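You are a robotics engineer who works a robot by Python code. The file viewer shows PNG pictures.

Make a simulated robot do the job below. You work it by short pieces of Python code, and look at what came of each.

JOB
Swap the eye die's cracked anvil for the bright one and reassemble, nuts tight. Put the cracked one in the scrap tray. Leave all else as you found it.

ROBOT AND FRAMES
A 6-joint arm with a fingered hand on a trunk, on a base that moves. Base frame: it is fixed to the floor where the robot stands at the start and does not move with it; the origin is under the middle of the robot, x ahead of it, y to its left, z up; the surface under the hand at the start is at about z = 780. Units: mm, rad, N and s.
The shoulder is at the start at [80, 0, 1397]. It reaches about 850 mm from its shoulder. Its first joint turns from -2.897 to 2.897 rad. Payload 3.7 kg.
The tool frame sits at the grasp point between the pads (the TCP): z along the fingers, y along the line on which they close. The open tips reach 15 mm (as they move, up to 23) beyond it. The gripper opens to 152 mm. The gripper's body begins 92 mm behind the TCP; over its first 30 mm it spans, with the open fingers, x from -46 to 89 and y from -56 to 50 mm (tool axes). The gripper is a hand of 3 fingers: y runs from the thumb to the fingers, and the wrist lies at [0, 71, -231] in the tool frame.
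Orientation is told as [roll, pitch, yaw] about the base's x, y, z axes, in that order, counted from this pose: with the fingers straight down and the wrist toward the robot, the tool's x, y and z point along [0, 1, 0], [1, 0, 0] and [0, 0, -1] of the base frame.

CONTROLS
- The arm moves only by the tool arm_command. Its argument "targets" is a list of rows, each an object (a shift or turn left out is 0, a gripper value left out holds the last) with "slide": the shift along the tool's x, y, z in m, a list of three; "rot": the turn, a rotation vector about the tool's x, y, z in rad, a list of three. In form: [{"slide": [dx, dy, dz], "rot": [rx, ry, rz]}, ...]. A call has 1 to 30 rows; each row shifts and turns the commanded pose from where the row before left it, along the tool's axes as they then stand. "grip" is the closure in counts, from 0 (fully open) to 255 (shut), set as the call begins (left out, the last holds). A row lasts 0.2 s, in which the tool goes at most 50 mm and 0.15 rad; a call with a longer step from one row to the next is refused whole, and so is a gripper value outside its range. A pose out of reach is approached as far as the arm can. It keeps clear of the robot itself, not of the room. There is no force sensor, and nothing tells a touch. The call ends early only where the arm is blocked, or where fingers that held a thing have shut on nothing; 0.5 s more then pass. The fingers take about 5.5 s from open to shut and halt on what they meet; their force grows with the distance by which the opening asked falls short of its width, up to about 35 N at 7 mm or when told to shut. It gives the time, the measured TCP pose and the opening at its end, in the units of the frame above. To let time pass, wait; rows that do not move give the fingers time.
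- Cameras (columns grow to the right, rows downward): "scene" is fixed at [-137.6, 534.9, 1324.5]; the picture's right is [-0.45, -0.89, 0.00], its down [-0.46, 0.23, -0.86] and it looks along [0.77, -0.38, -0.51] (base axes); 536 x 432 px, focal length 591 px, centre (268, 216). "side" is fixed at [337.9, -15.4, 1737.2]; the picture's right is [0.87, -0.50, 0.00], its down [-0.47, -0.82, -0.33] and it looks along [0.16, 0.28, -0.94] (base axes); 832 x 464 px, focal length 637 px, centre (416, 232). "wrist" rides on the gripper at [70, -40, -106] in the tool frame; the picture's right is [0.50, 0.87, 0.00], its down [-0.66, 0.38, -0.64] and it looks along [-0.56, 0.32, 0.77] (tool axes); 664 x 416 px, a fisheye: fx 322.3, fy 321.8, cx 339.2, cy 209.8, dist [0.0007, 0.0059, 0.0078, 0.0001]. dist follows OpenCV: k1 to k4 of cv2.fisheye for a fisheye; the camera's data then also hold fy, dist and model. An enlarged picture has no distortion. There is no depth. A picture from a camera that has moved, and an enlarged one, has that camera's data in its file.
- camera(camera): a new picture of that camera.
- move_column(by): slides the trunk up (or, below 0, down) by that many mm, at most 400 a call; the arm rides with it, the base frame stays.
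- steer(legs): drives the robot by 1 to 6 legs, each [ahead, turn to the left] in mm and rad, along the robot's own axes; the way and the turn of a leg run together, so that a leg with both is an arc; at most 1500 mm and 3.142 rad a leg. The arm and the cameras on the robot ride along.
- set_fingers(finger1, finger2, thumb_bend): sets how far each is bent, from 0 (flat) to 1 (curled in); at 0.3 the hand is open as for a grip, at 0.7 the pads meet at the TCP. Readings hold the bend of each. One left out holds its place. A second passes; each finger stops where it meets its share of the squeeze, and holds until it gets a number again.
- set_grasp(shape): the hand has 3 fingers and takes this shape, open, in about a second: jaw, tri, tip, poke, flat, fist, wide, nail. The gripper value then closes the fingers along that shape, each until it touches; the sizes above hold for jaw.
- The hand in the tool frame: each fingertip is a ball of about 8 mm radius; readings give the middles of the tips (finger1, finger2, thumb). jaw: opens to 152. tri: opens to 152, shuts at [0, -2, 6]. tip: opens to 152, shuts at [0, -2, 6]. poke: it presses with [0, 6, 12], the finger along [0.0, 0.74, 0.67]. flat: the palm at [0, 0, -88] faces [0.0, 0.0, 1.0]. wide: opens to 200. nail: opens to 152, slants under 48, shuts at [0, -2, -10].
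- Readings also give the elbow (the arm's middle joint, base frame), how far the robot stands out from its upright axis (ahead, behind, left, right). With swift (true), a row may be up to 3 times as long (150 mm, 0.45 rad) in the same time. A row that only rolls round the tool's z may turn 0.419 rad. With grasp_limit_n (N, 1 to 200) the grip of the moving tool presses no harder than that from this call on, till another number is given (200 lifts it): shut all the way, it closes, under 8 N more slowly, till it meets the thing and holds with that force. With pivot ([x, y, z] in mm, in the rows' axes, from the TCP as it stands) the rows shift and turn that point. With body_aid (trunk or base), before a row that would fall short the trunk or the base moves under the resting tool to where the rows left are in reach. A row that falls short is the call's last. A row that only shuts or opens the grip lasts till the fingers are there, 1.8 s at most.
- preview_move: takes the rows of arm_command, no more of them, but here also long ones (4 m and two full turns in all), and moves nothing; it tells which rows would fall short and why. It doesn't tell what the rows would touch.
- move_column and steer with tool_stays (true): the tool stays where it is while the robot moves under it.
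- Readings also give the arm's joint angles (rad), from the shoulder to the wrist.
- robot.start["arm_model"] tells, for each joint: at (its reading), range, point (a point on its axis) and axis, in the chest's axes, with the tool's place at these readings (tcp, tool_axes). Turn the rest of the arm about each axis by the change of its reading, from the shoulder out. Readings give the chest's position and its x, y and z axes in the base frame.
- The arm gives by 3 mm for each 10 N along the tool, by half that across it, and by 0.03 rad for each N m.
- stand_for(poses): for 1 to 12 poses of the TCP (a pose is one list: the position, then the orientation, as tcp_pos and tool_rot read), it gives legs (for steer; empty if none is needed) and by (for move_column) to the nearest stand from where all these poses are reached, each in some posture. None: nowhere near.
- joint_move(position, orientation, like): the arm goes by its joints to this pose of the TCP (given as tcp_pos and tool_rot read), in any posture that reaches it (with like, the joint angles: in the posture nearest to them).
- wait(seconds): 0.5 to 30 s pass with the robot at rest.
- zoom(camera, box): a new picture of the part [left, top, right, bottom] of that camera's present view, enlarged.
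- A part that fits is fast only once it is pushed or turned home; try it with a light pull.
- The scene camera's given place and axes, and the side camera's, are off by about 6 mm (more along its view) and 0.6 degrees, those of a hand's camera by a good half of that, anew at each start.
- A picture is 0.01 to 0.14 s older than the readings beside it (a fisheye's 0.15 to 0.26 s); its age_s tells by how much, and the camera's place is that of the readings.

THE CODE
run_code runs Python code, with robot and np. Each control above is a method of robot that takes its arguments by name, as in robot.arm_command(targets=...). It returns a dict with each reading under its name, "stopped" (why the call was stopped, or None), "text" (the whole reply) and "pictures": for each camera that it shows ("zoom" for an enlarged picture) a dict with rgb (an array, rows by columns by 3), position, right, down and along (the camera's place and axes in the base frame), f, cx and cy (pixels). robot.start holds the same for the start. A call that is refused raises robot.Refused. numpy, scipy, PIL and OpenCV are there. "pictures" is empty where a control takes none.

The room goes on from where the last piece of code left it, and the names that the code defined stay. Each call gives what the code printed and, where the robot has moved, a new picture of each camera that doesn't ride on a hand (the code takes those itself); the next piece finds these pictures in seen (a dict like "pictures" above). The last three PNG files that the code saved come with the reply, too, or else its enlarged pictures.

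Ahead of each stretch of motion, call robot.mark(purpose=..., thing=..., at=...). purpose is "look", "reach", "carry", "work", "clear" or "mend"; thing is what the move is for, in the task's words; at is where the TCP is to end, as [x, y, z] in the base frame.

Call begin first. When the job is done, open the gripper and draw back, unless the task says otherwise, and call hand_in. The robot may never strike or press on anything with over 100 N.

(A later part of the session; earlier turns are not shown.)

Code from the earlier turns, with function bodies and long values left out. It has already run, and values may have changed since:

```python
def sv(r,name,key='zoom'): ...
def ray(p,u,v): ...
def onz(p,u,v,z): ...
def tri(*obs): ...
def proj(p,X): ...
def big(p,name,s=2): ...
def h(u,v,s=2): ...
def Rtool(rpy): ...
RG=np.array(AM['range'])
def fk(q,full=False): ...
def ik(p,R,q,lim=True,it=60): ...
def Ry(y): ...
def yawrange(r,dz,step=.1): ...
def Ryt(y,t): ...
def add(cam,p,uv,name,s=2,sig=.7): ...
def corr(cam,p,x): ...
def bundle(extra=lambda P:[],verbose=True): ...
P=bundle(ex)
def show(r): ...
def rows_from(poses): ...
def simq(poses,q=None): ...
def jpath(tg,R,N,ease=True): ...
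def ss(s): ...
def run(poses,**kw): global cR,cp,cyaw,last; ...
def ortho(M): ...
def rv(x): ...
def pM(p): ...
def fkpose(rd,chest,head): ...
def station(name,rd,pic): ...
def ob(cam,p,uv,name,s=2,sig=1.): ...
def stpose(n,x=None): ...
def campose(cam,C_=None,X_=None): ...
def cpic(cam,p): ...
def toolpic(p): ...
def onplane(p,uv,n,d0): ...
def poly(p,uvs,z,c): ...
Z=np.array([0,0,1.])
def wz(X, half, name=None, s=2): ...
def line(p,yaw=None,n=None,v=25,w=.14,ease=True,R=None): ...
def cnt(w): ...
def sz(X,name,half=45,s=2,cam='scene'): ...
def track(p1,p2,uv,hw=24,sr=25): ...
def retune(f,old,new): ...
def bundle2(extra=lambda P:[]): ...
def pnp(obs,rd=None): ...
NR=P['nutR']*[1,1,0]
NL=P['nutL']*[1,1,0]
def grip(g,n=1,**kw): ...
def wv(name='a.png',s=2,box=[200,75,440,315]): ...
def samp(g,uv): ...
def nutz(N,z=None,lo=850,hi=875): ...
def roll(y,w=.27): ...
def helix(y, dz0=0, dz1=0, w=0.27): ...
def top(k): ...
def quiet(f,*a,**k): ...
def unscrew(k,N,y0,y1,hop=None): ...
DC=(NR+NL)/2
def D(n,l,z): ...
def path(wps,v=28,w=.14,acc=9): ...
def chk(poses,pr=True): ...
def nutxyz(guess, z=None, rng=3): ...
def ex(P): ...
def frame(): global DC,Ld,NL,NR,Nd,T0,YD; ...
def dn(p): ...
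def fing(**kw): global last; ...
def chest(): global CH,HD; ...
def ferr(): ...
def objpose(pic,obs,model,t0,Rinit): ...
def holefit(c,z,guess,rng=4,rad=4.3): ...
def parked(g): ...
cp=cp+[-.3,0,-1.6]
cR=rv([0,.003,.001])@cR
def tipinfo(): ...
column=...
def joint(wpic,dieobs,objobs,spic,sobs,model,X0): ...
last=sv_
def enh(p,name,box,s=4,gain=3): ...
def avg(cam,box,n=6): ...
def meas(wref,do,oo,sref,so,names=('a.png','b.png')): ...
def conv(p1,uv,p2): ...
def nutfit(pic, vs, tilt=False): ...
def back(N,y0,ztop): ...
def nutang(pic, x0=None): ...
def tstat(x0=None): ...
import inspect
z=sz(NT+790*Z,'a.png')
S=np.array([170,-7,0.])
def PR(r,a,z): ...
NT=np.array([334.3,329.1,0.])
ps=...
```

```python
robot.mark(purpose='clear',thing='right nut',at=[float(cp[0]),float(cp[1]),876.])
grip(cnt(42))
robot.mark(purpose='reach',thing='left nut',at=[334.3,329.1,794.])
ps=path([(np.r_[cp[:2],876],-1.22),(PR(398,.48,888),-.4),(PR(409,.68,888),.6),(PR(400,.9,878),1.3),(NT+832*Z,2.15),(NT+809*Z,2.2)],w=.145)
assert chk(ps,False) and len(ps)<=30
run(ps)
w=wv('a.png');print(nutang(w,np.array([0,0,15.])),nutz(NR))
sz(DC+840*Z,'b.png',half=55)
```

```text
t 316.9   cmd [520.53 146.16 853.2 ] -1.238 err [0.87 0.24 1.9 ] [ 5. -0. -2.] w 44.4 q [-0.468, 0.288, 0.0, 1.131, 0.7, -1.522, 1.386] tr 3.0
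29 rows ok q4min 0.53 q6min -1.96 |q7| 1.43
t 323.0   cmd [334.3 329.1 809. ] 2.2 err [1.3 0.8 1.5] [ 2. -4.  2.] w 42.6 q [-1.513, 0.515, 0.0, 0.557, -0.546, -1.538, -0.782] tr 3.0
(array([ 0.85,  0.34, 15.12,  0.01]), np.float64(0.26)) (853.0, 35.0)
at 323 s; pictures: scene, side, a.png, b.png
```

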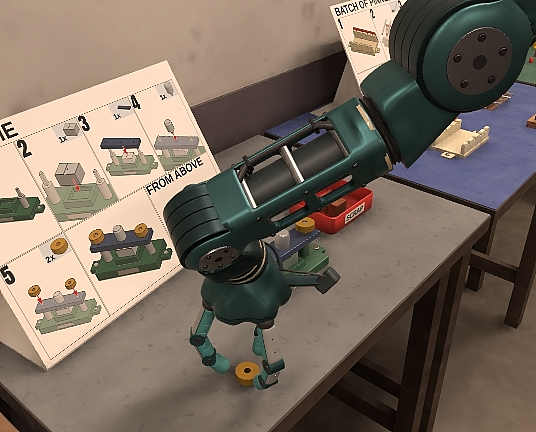

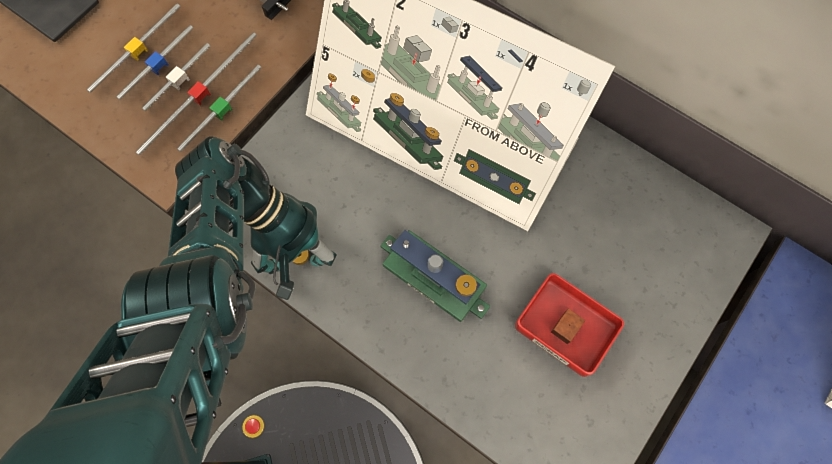

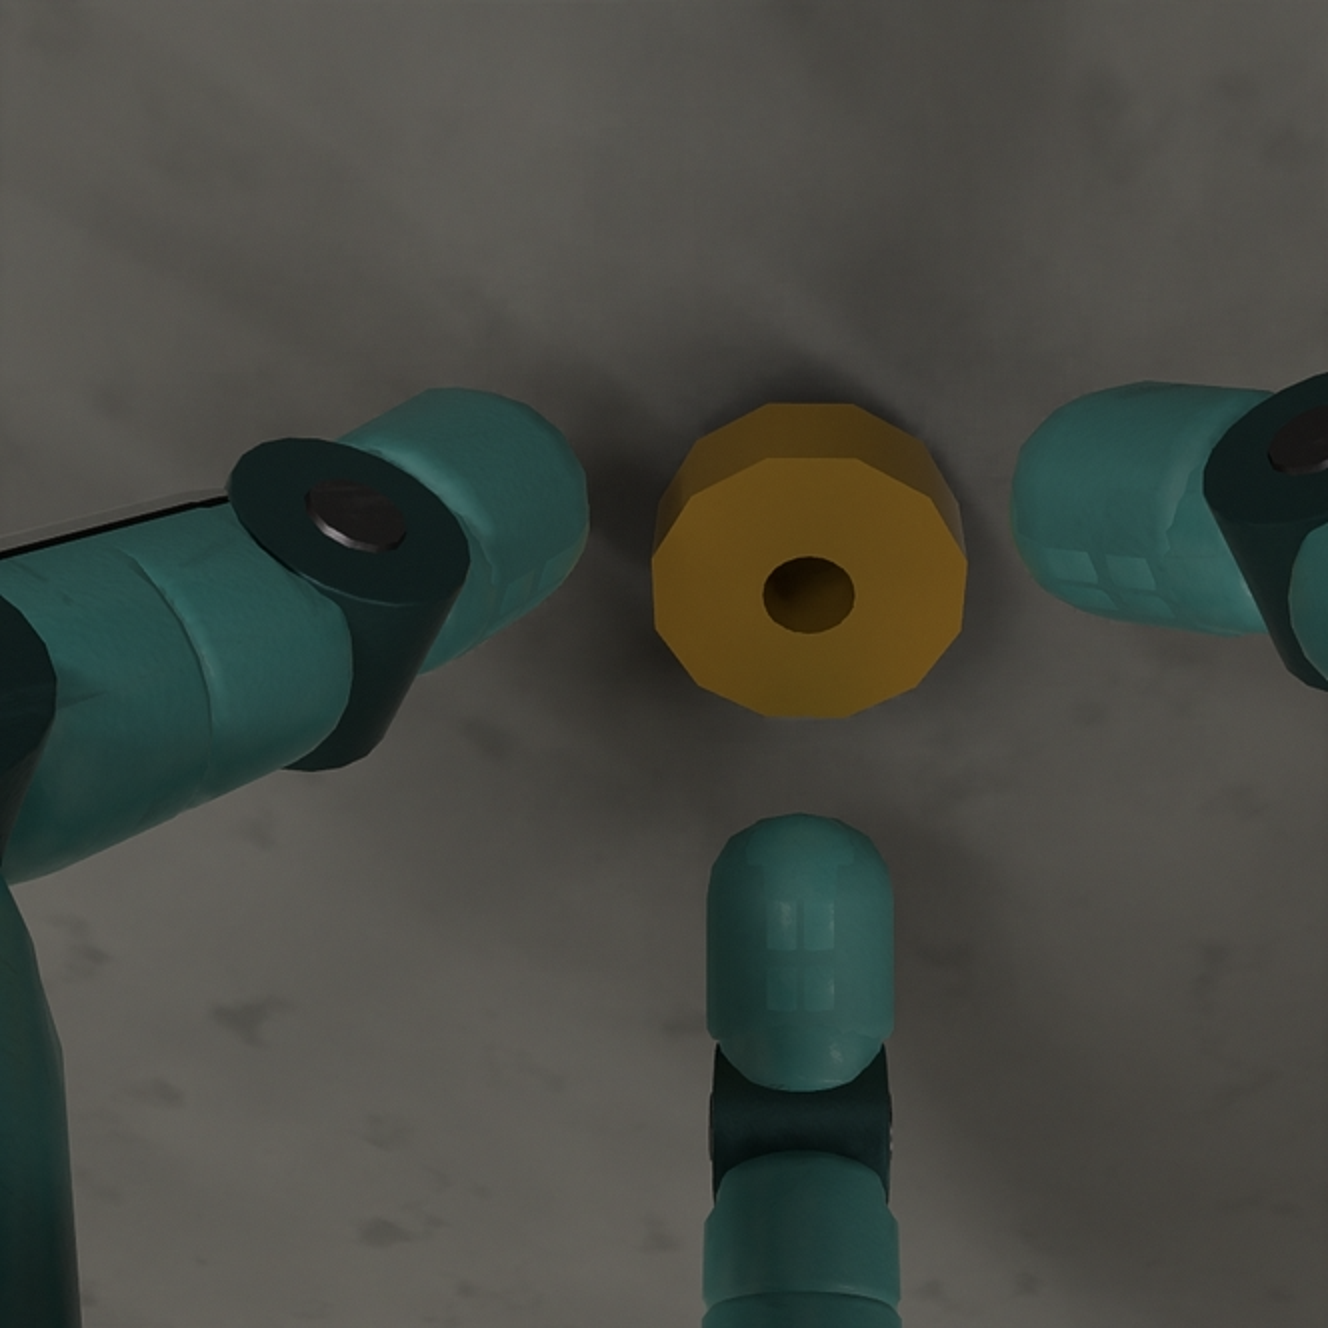

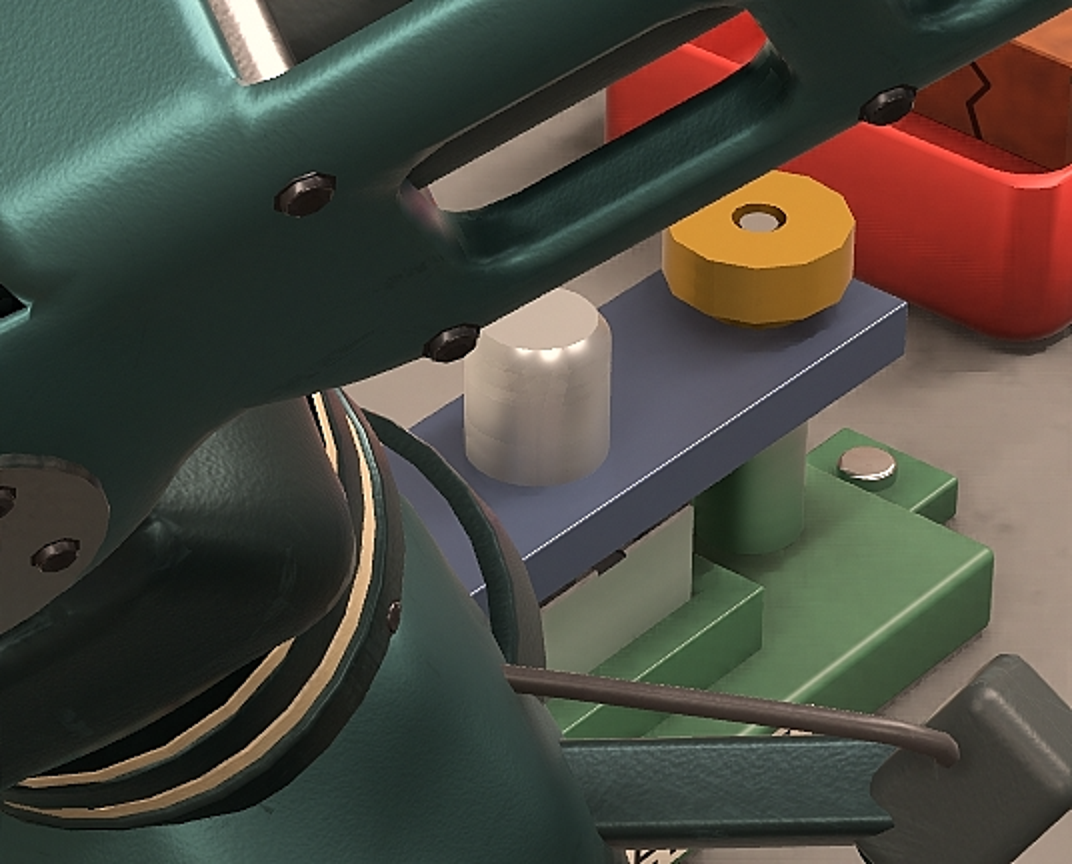

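```python
column(-14.5)
w=wv(None);print(nutang(w))
grip(cnt(23))
x,lag,w=tstat();big(w,'a.png',2);print(last['fingertips'])
ps=path([(np.r_[cp[:2],815],2.2),(np.array([370,310,865.]),2.6),(NL+[-20,10,878],3.35),(NL+869*Z,3.465)])
chk(ps)
```

```text
None [334.3, 329.6, 796.0] [334.3 329.1 794.5] [-822.0, 18.0] [-0.31 -0.19  1.03]
(array([0.72, 0.45, 0.93, 0.02]), np.float64(0.26))
t 325.0   cmd [334.3 329.1 794.5] 2.2 err [ 0.3 -0.4  0.2] [ 2. -4.  0.] w 27.3 q [-1.511, 0.515, 0.0, 0.553, -0.546, -1.534, -0.782] tr 18.0
yaw 2.20 lag 0.000 nut in hand [ 0.92 -0.1  -1.04] 1.7 deg 0.25 w 27.3 [ 0.59 -0.3  -0.18]
[[18.5, 10.5, 5.0], [-17.3, 9.0, 4.9], [0.5, -18.5, 5.7]]
[-99.39 187.87 798.95   2.2 ] [ 0.62 -1.58 -0.81  0.  ]
[-99.39 187.87 811.38   2.2 ] [ 0.76 -1.65 -0.85  0.  ]
[-96.   183.72 830.76   2.26] [ 0.94 -1.73 -0.97  0.  ]
[-87.9  173.7  848.52   2.39] [ 1.11 -1.73 -1.16  0.  ]
[-79.49 163.12 860.54   2.52] [ 1.23 -1.69 -1.33  0.  ]
[-70.52 151.37 866.72   2.65] [ 1.32 -1.62 -1.48  0.  ]
[-60.95 137.79 870.1    2.78] [ 1.38 -1.53 -1.64  0.  ]
[-51.04 123.29 872.73   2.92] [ 1.44 -1.43 -1.8   0.  ]
[-40.79 108.19 874.88   3.05] [ 1.49 -1.32 -1.96  0.  ]
[-30.08  92.55 876.63  -3.1 ] [ 1.53 -1.22 -2.14  0.  ]
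[-19.58  77.7  877.79  -2.98] [ 1.55 -1.13 -2.33  0.  ]
[-10.8   66.46 877.49  -2.9 ] [ 1.55 -1.07 -2.47  0.  ]
[ -4.66  58.96 874.13  -2.85] [ 1.53 -1.02 -2.56  0.01]
[ -1.2   55.07 870.59  -2.82] [ 1.51 -0.99 -2.6   0.  ]
[ -0.    53.86 869.    -2.82] [ 1.5  -0.98 -2.61  0.  ]
15 rows ok q4min 0.62 q6min -1.73 |q7| 2.61
at 325 s; pictures: scene, side, a.png
```

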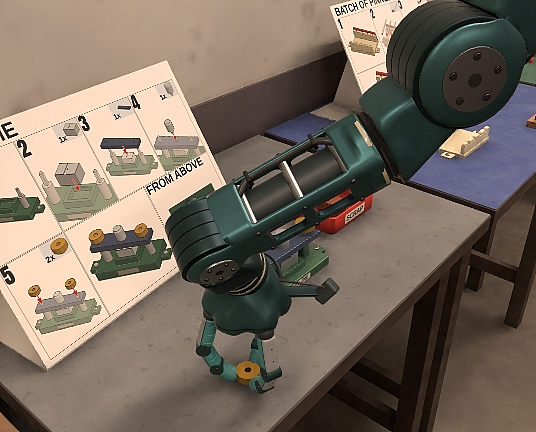

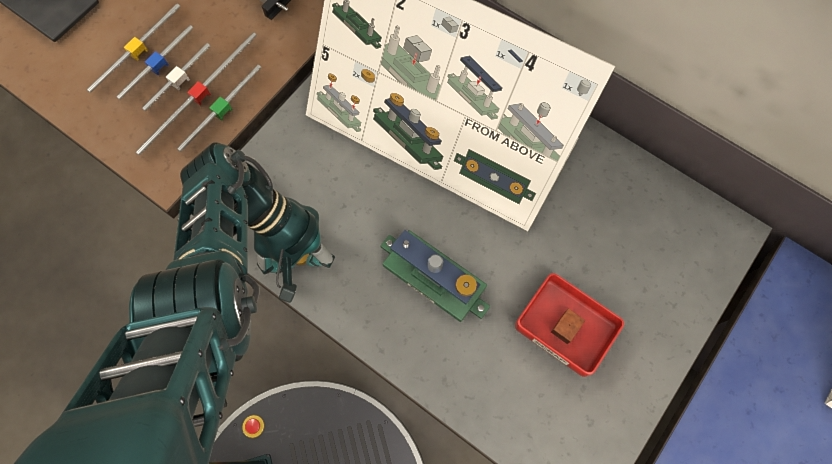

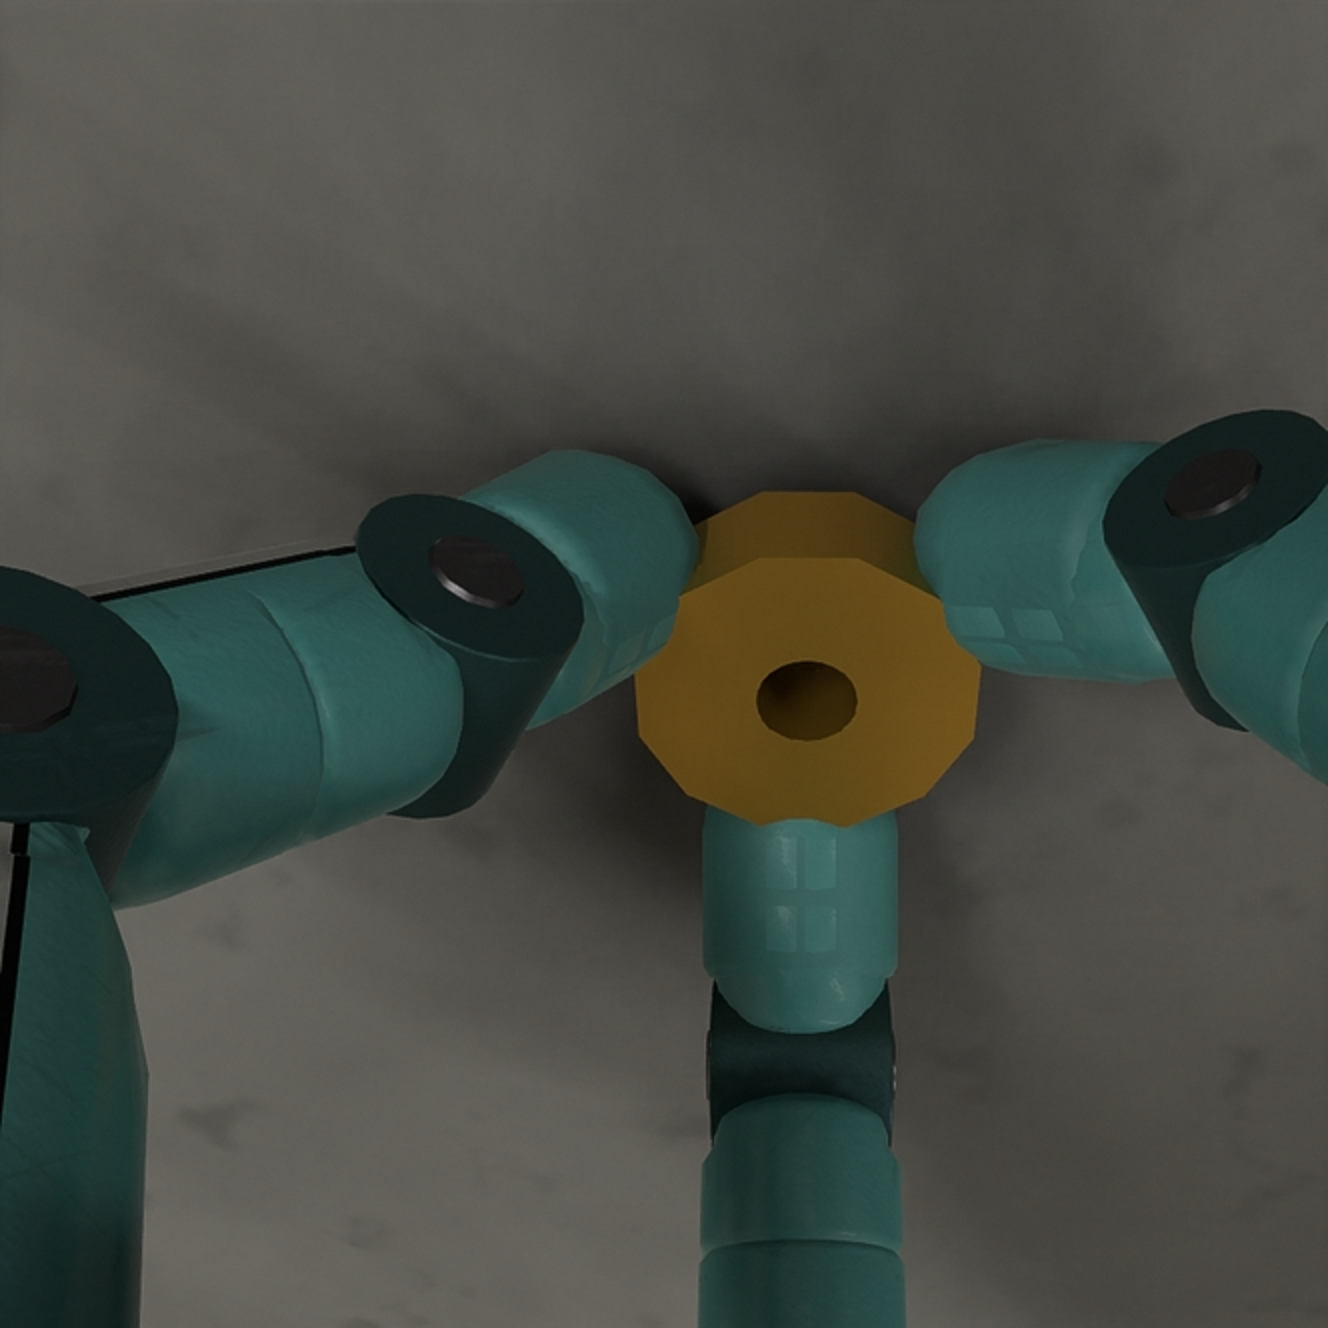

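```python
robot.mark(purpose='carry',thing='left nut',at=[478.5,245.2,856.])
tgt=NL+868*Z
ps=path([(np.r_[cp[:2],815],2.2),(np.array([370,310,865.]),2.6),(NL+[-20,10,878],3.35),(tgt,3.465)],w=.12,acc=7)
run(ps)
x,lag,w=tstat();big(w,'a.png',2)
z=sz(NL+855*Z,'b.png');print(nutz(NL,z),holefit(cpic('scene',z),z,NL+869*Z))
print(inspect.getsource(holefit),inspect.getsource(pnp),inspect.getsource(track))
```

```text
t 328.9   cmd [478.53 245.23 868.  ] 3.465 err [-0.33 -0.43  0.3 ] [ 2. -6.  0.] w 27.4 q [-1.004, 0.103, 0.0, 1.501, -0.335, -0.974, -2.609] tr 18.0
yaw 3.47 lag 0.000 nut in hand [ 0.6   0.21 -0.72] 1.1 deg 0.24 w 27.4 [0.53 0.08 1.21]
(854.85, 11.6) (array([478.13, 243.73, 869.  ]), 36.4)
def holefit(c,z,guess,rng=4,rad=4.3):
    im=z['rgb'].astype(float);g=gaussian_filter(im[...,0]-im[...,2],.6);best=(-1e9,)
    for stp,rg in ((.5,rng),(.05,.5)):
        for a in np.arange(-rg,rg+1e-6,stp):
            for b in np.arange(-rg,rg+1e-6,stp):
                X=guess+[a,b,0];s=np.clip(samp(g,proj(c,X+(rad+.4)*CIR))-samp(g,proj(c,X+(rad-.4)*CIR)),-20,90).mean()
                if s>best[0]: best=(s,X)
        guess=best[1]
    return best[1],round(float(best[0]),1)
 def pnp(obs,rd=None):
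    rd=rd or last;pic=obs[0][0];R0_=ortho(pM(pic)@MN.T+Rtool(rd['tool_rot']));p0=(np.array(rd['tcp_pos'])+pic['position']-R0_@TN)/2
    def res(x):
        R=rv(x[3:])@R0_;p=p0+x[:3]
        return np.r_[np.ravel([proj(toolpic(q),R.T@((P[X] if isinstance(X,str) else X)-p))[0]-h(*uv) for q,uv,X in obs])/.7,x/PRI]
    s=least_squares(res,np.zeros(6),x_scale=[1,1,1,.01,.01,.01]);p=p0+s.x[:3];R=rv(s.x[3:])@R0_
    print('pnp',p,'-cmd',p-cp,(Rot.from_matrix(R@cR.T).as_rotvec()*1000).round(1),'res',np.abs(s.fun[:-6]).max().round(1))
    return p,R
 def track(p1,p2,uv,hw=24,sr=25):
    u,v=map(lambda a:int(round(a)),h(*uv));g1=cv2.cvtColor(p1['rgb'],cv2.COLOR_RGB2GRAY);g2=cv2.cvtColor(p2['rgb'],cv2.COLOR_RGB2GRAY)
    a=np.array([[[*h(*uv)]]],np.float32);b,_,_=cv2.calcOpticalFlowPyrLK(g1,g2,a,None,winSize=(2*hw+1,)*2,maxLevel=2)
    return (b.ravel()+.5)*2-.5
at 329 s; pictures: scene, side, a.png, b.png
```

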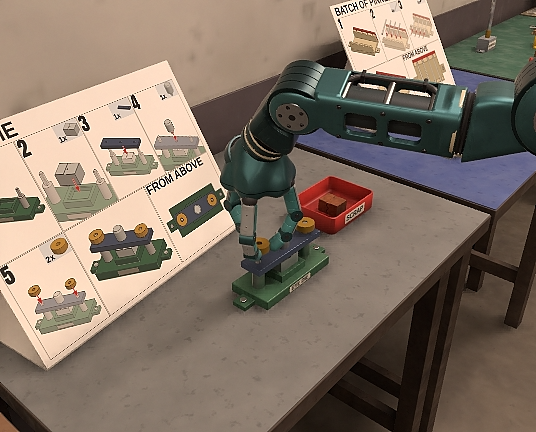

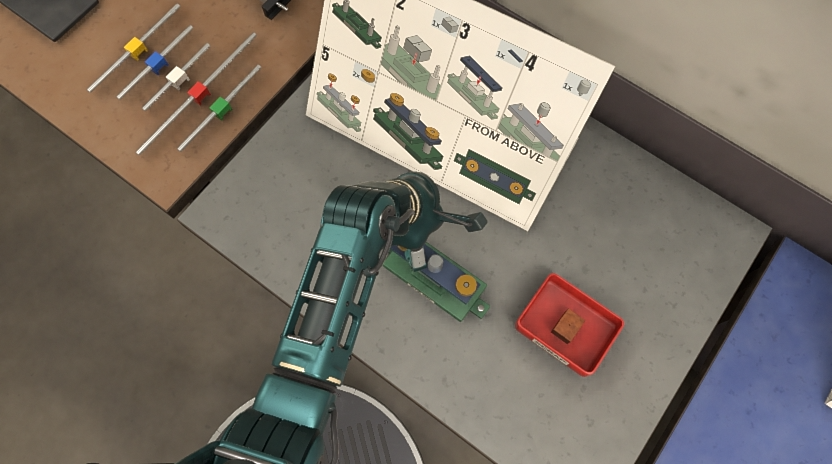

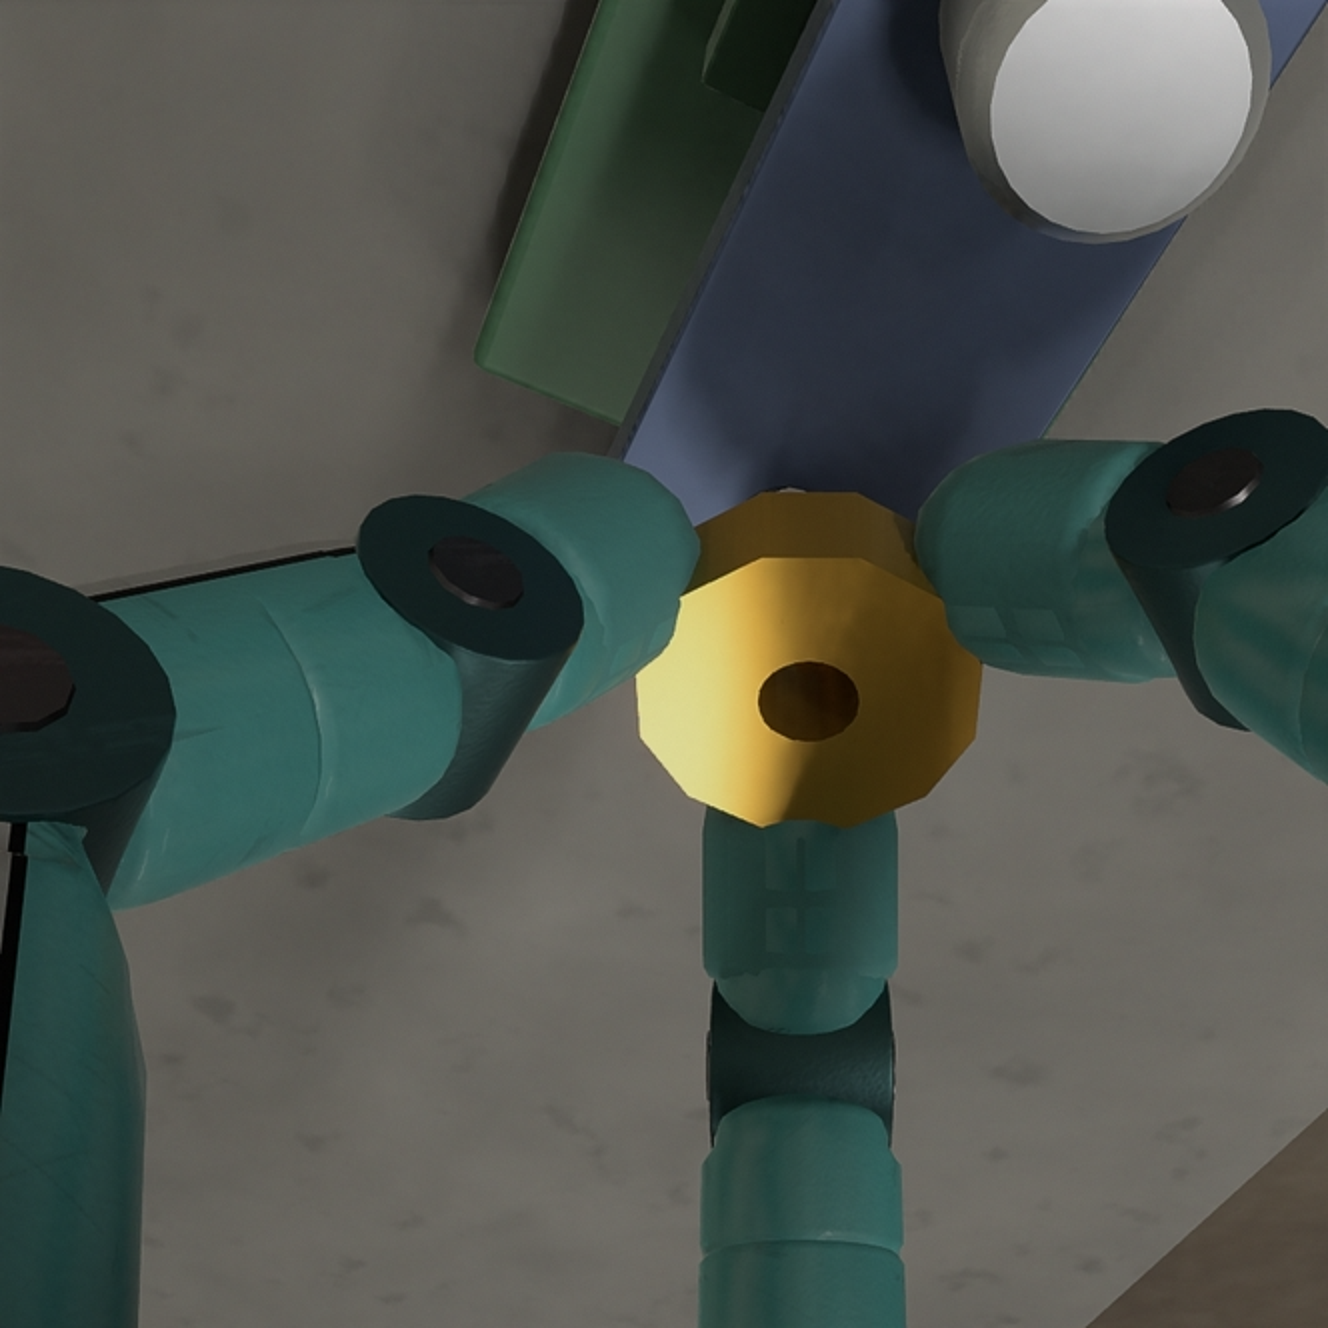

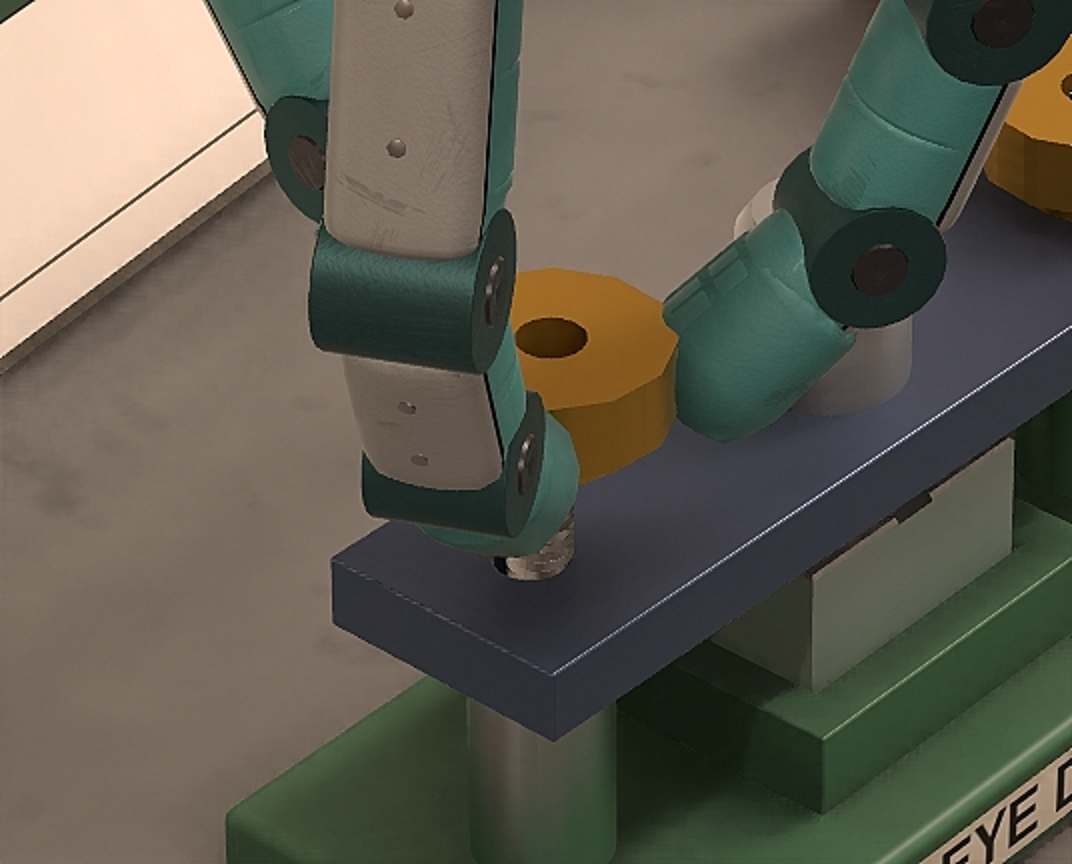

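```python
wf=robot.camera(camera='wrist')['pictures']['wrist'];big(wf,'a.png',2)
w2=wv('b.png',2,[330,0,490,160])
tp=toolpic(w)
p=np.array(last['tcp_pos']);R=Rtool(last['tool_rot'])
print('nut from readings',cp+ferr()+cR@x[:3]-NL, p+R@x[:3]-NL)
print(P['studL'],P['studR'])
for zz in (837.9,845,852): print(zz,(proj(tp,cR.T@(NL+zz*Z-cp-Z))[0]+.5)*2-.5)
c=cpic('scene',z)
for zz in (815,837.9,845,869,870): print(zz,(proj(c,NL+zz*Z)[0]+.5)*2-.5)
```

```text
nut from readings [  0.51  -0.55 869.93] [ -0.35  -1.06 869.02]
[478.53 245.23 852.08] [521.07 146.26 852.2 ]
837.9 [798.3  509.99]
845 [798.82 548.33]
852 [799.37 588.89]
815 [541.95 712.18]
837.9 [540.43 556.97]
845 [539.95 507.96]
869 [538.3  339.05]
870 [538.23 331.9 ]
at 329 s; pictures: a.png, b.png
```

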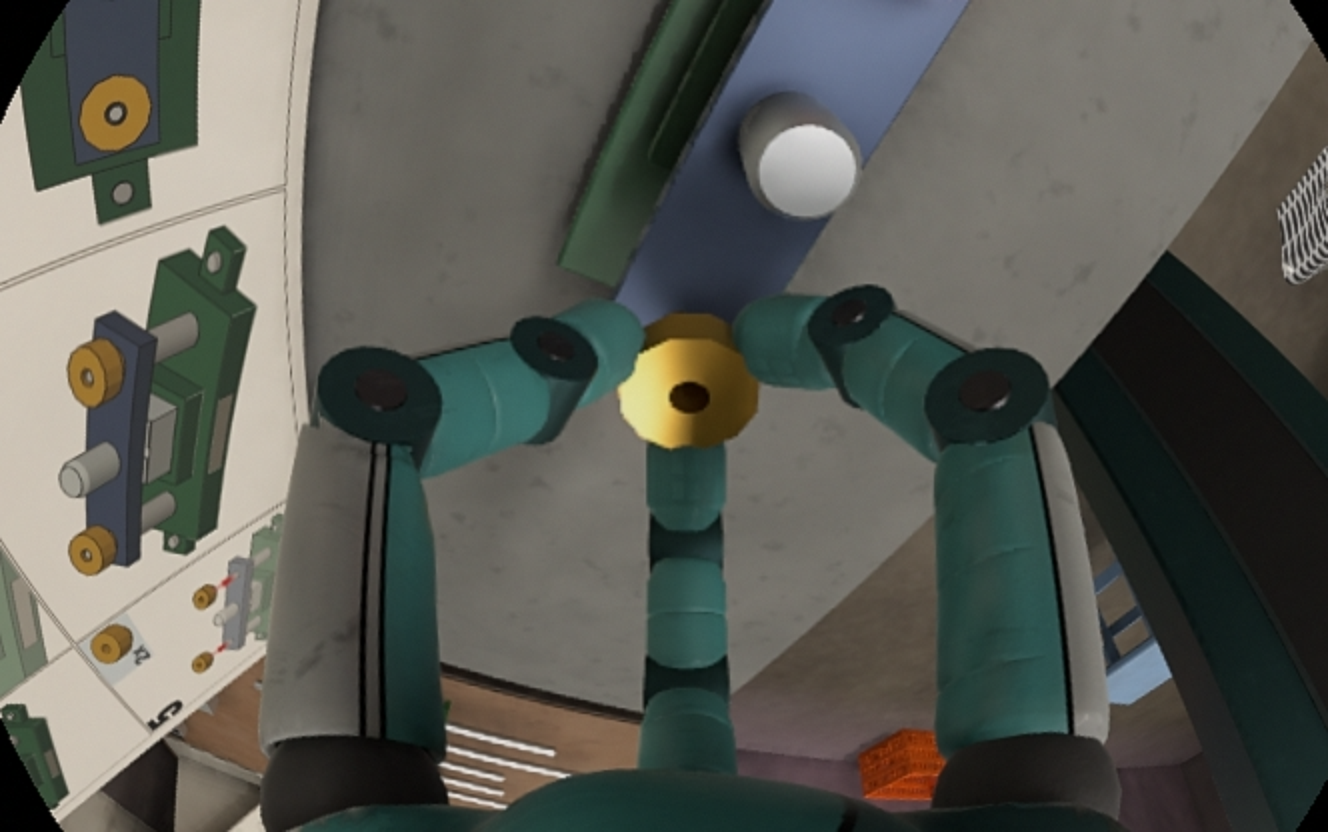

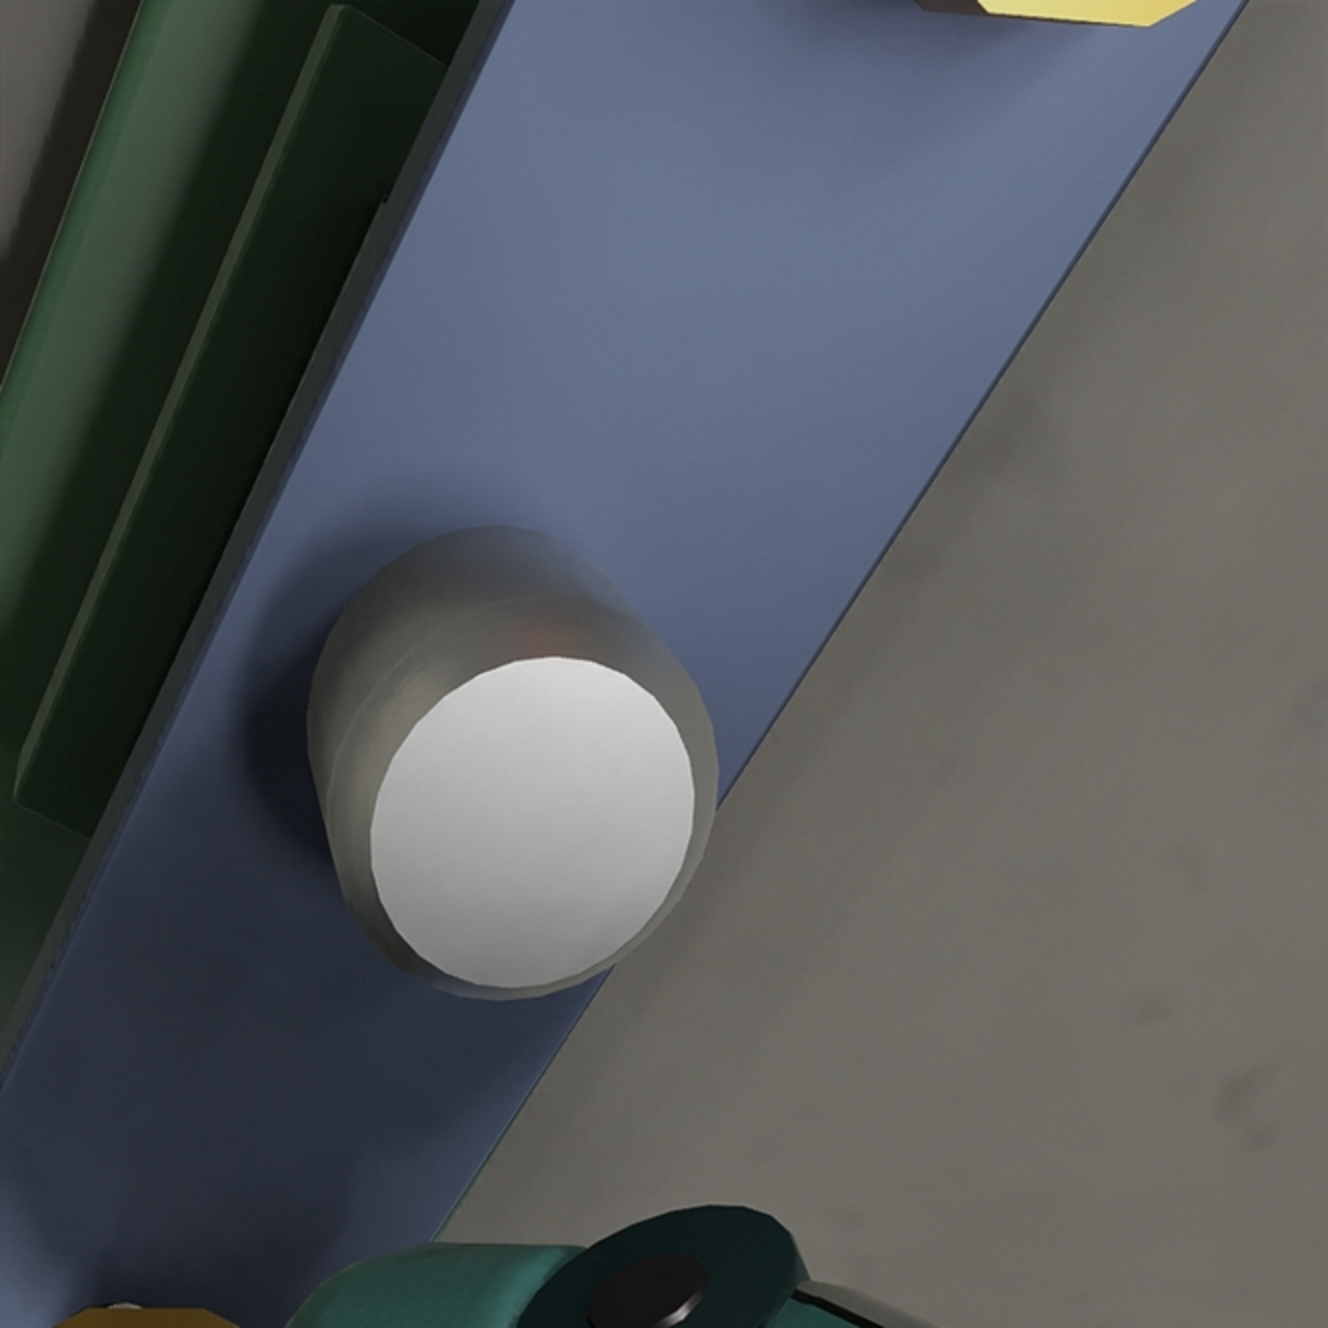

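```python
run(line(cp+[.25,1.7,-1.0],n=2))
x,lag,w=tstat();big(w,'a.png',2)
z=sz(NL+855*Z,'b.png');print(holefit(cpic('scene',z),z,NL+867.8*Z)[0]-NL)
```

```text
t 329.8   cmd [478.78 246.93 867.  ] 3.465 err [-1.48  0.17 -0.2 ] [ 2. -6.  0.] w 27.5 q [-1.009, 0.106, 0.0, 1.492, -0.34, -0.97, -2.602] tr 18.0
yaw 3.47 lag 0.000 nut in hand [ 0.58  0.23 -0.73] 0.9 deg 0.24 w 27.5 [-0.18  0.03  0.85]
[ -0.05   0.25 867.8 ]
at 330 s; pictures: scene, side, a.png, b.png
```

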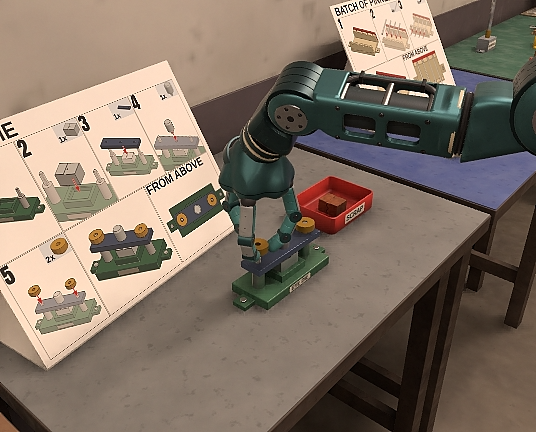

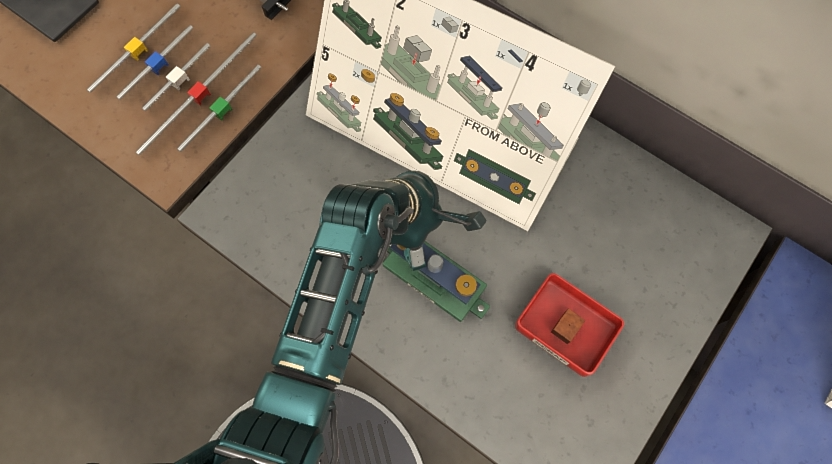

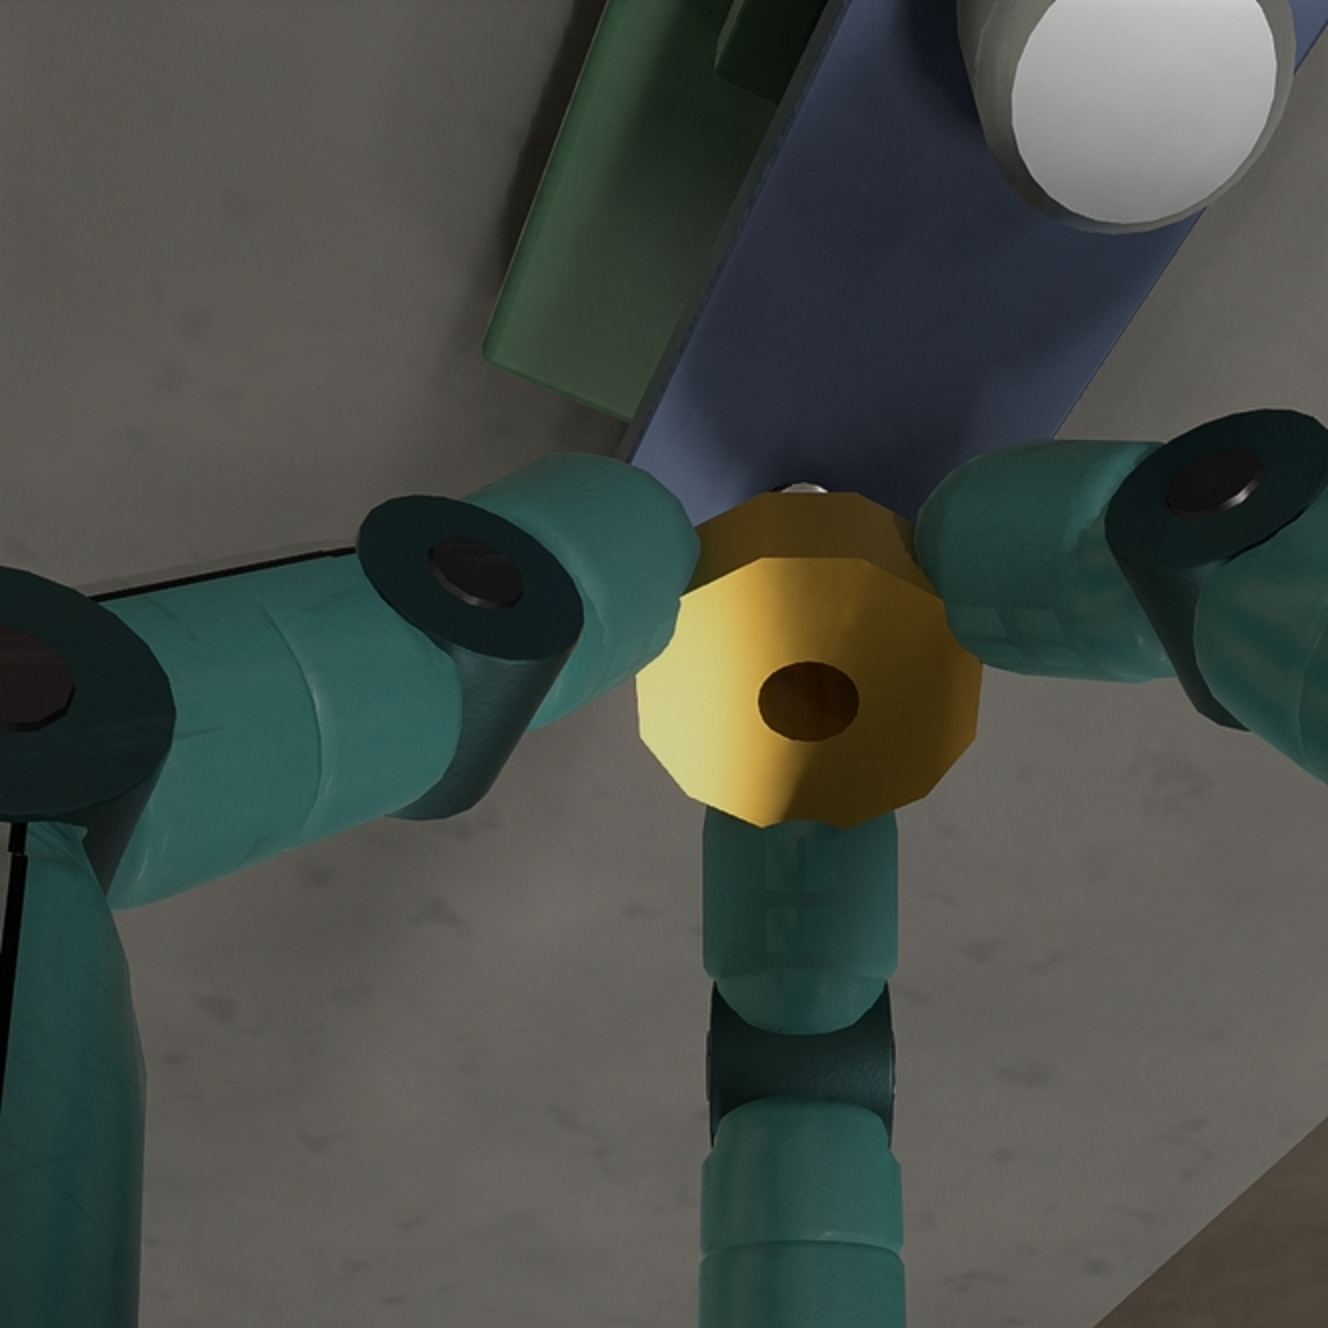

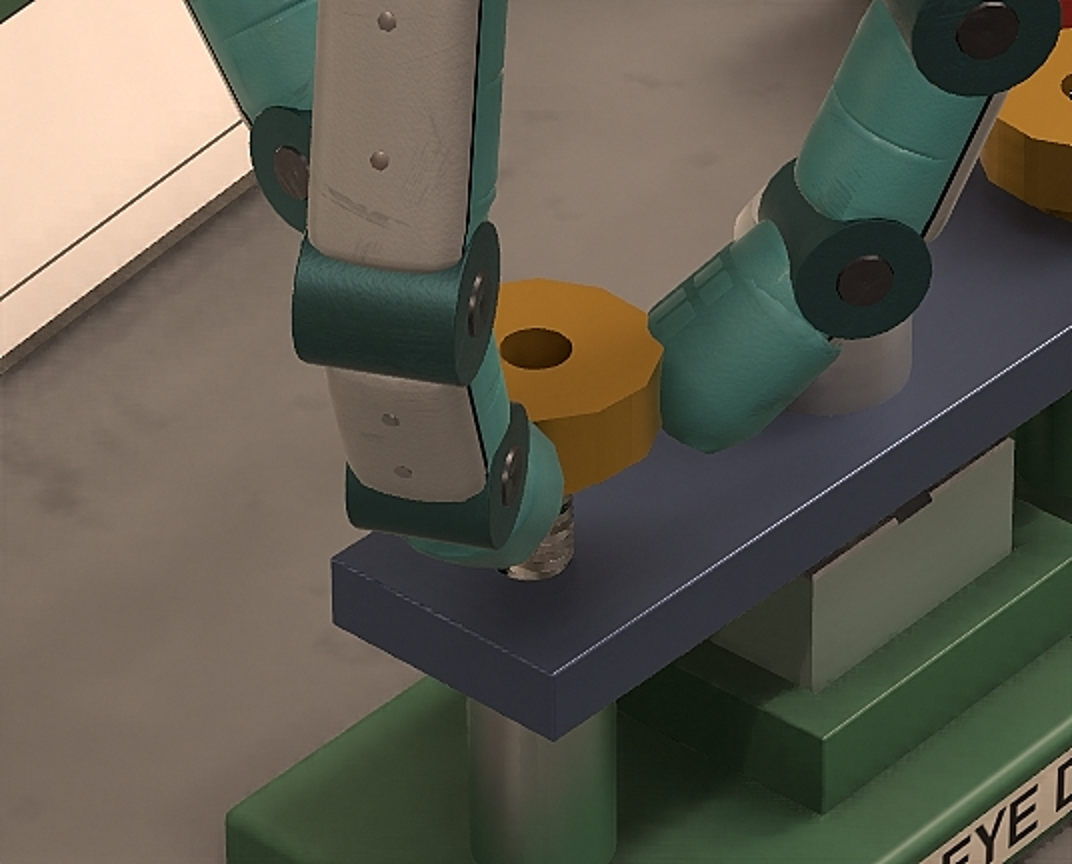

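```python
run(line(cp+[0,-.25,-8.5],n=4))
x,lag,w=tstat();big(w,'a.png',2)
z=sz(NL+855*Z,'b.png');print(nutz(NL,z),holefit(cpic('scene',z),z,NL+859.3*Z)[0]-NL)
```

```text
t 331.1   cmd [478.78 246.68 858.5 ] 3.465 err [ 0.62 -0.48  0.4 ] [ 2. -6.  0.] w 27.7 q [-1.007, 0.11, 0.0, 1.454, -0.347, -0.939, -2.588] tr 18.0
yaw 3.47 lag 0.000 nut in hand [ 0.84  0.17 -0.89] 0.5 deg 0.24 w 27.7 [ 0.18 -0.15  0.62]
(859.2, 28.3) [ -0.2   -0.05 859.3 ]
at 331 s; pictures: scene, side, a.png, b.png
```

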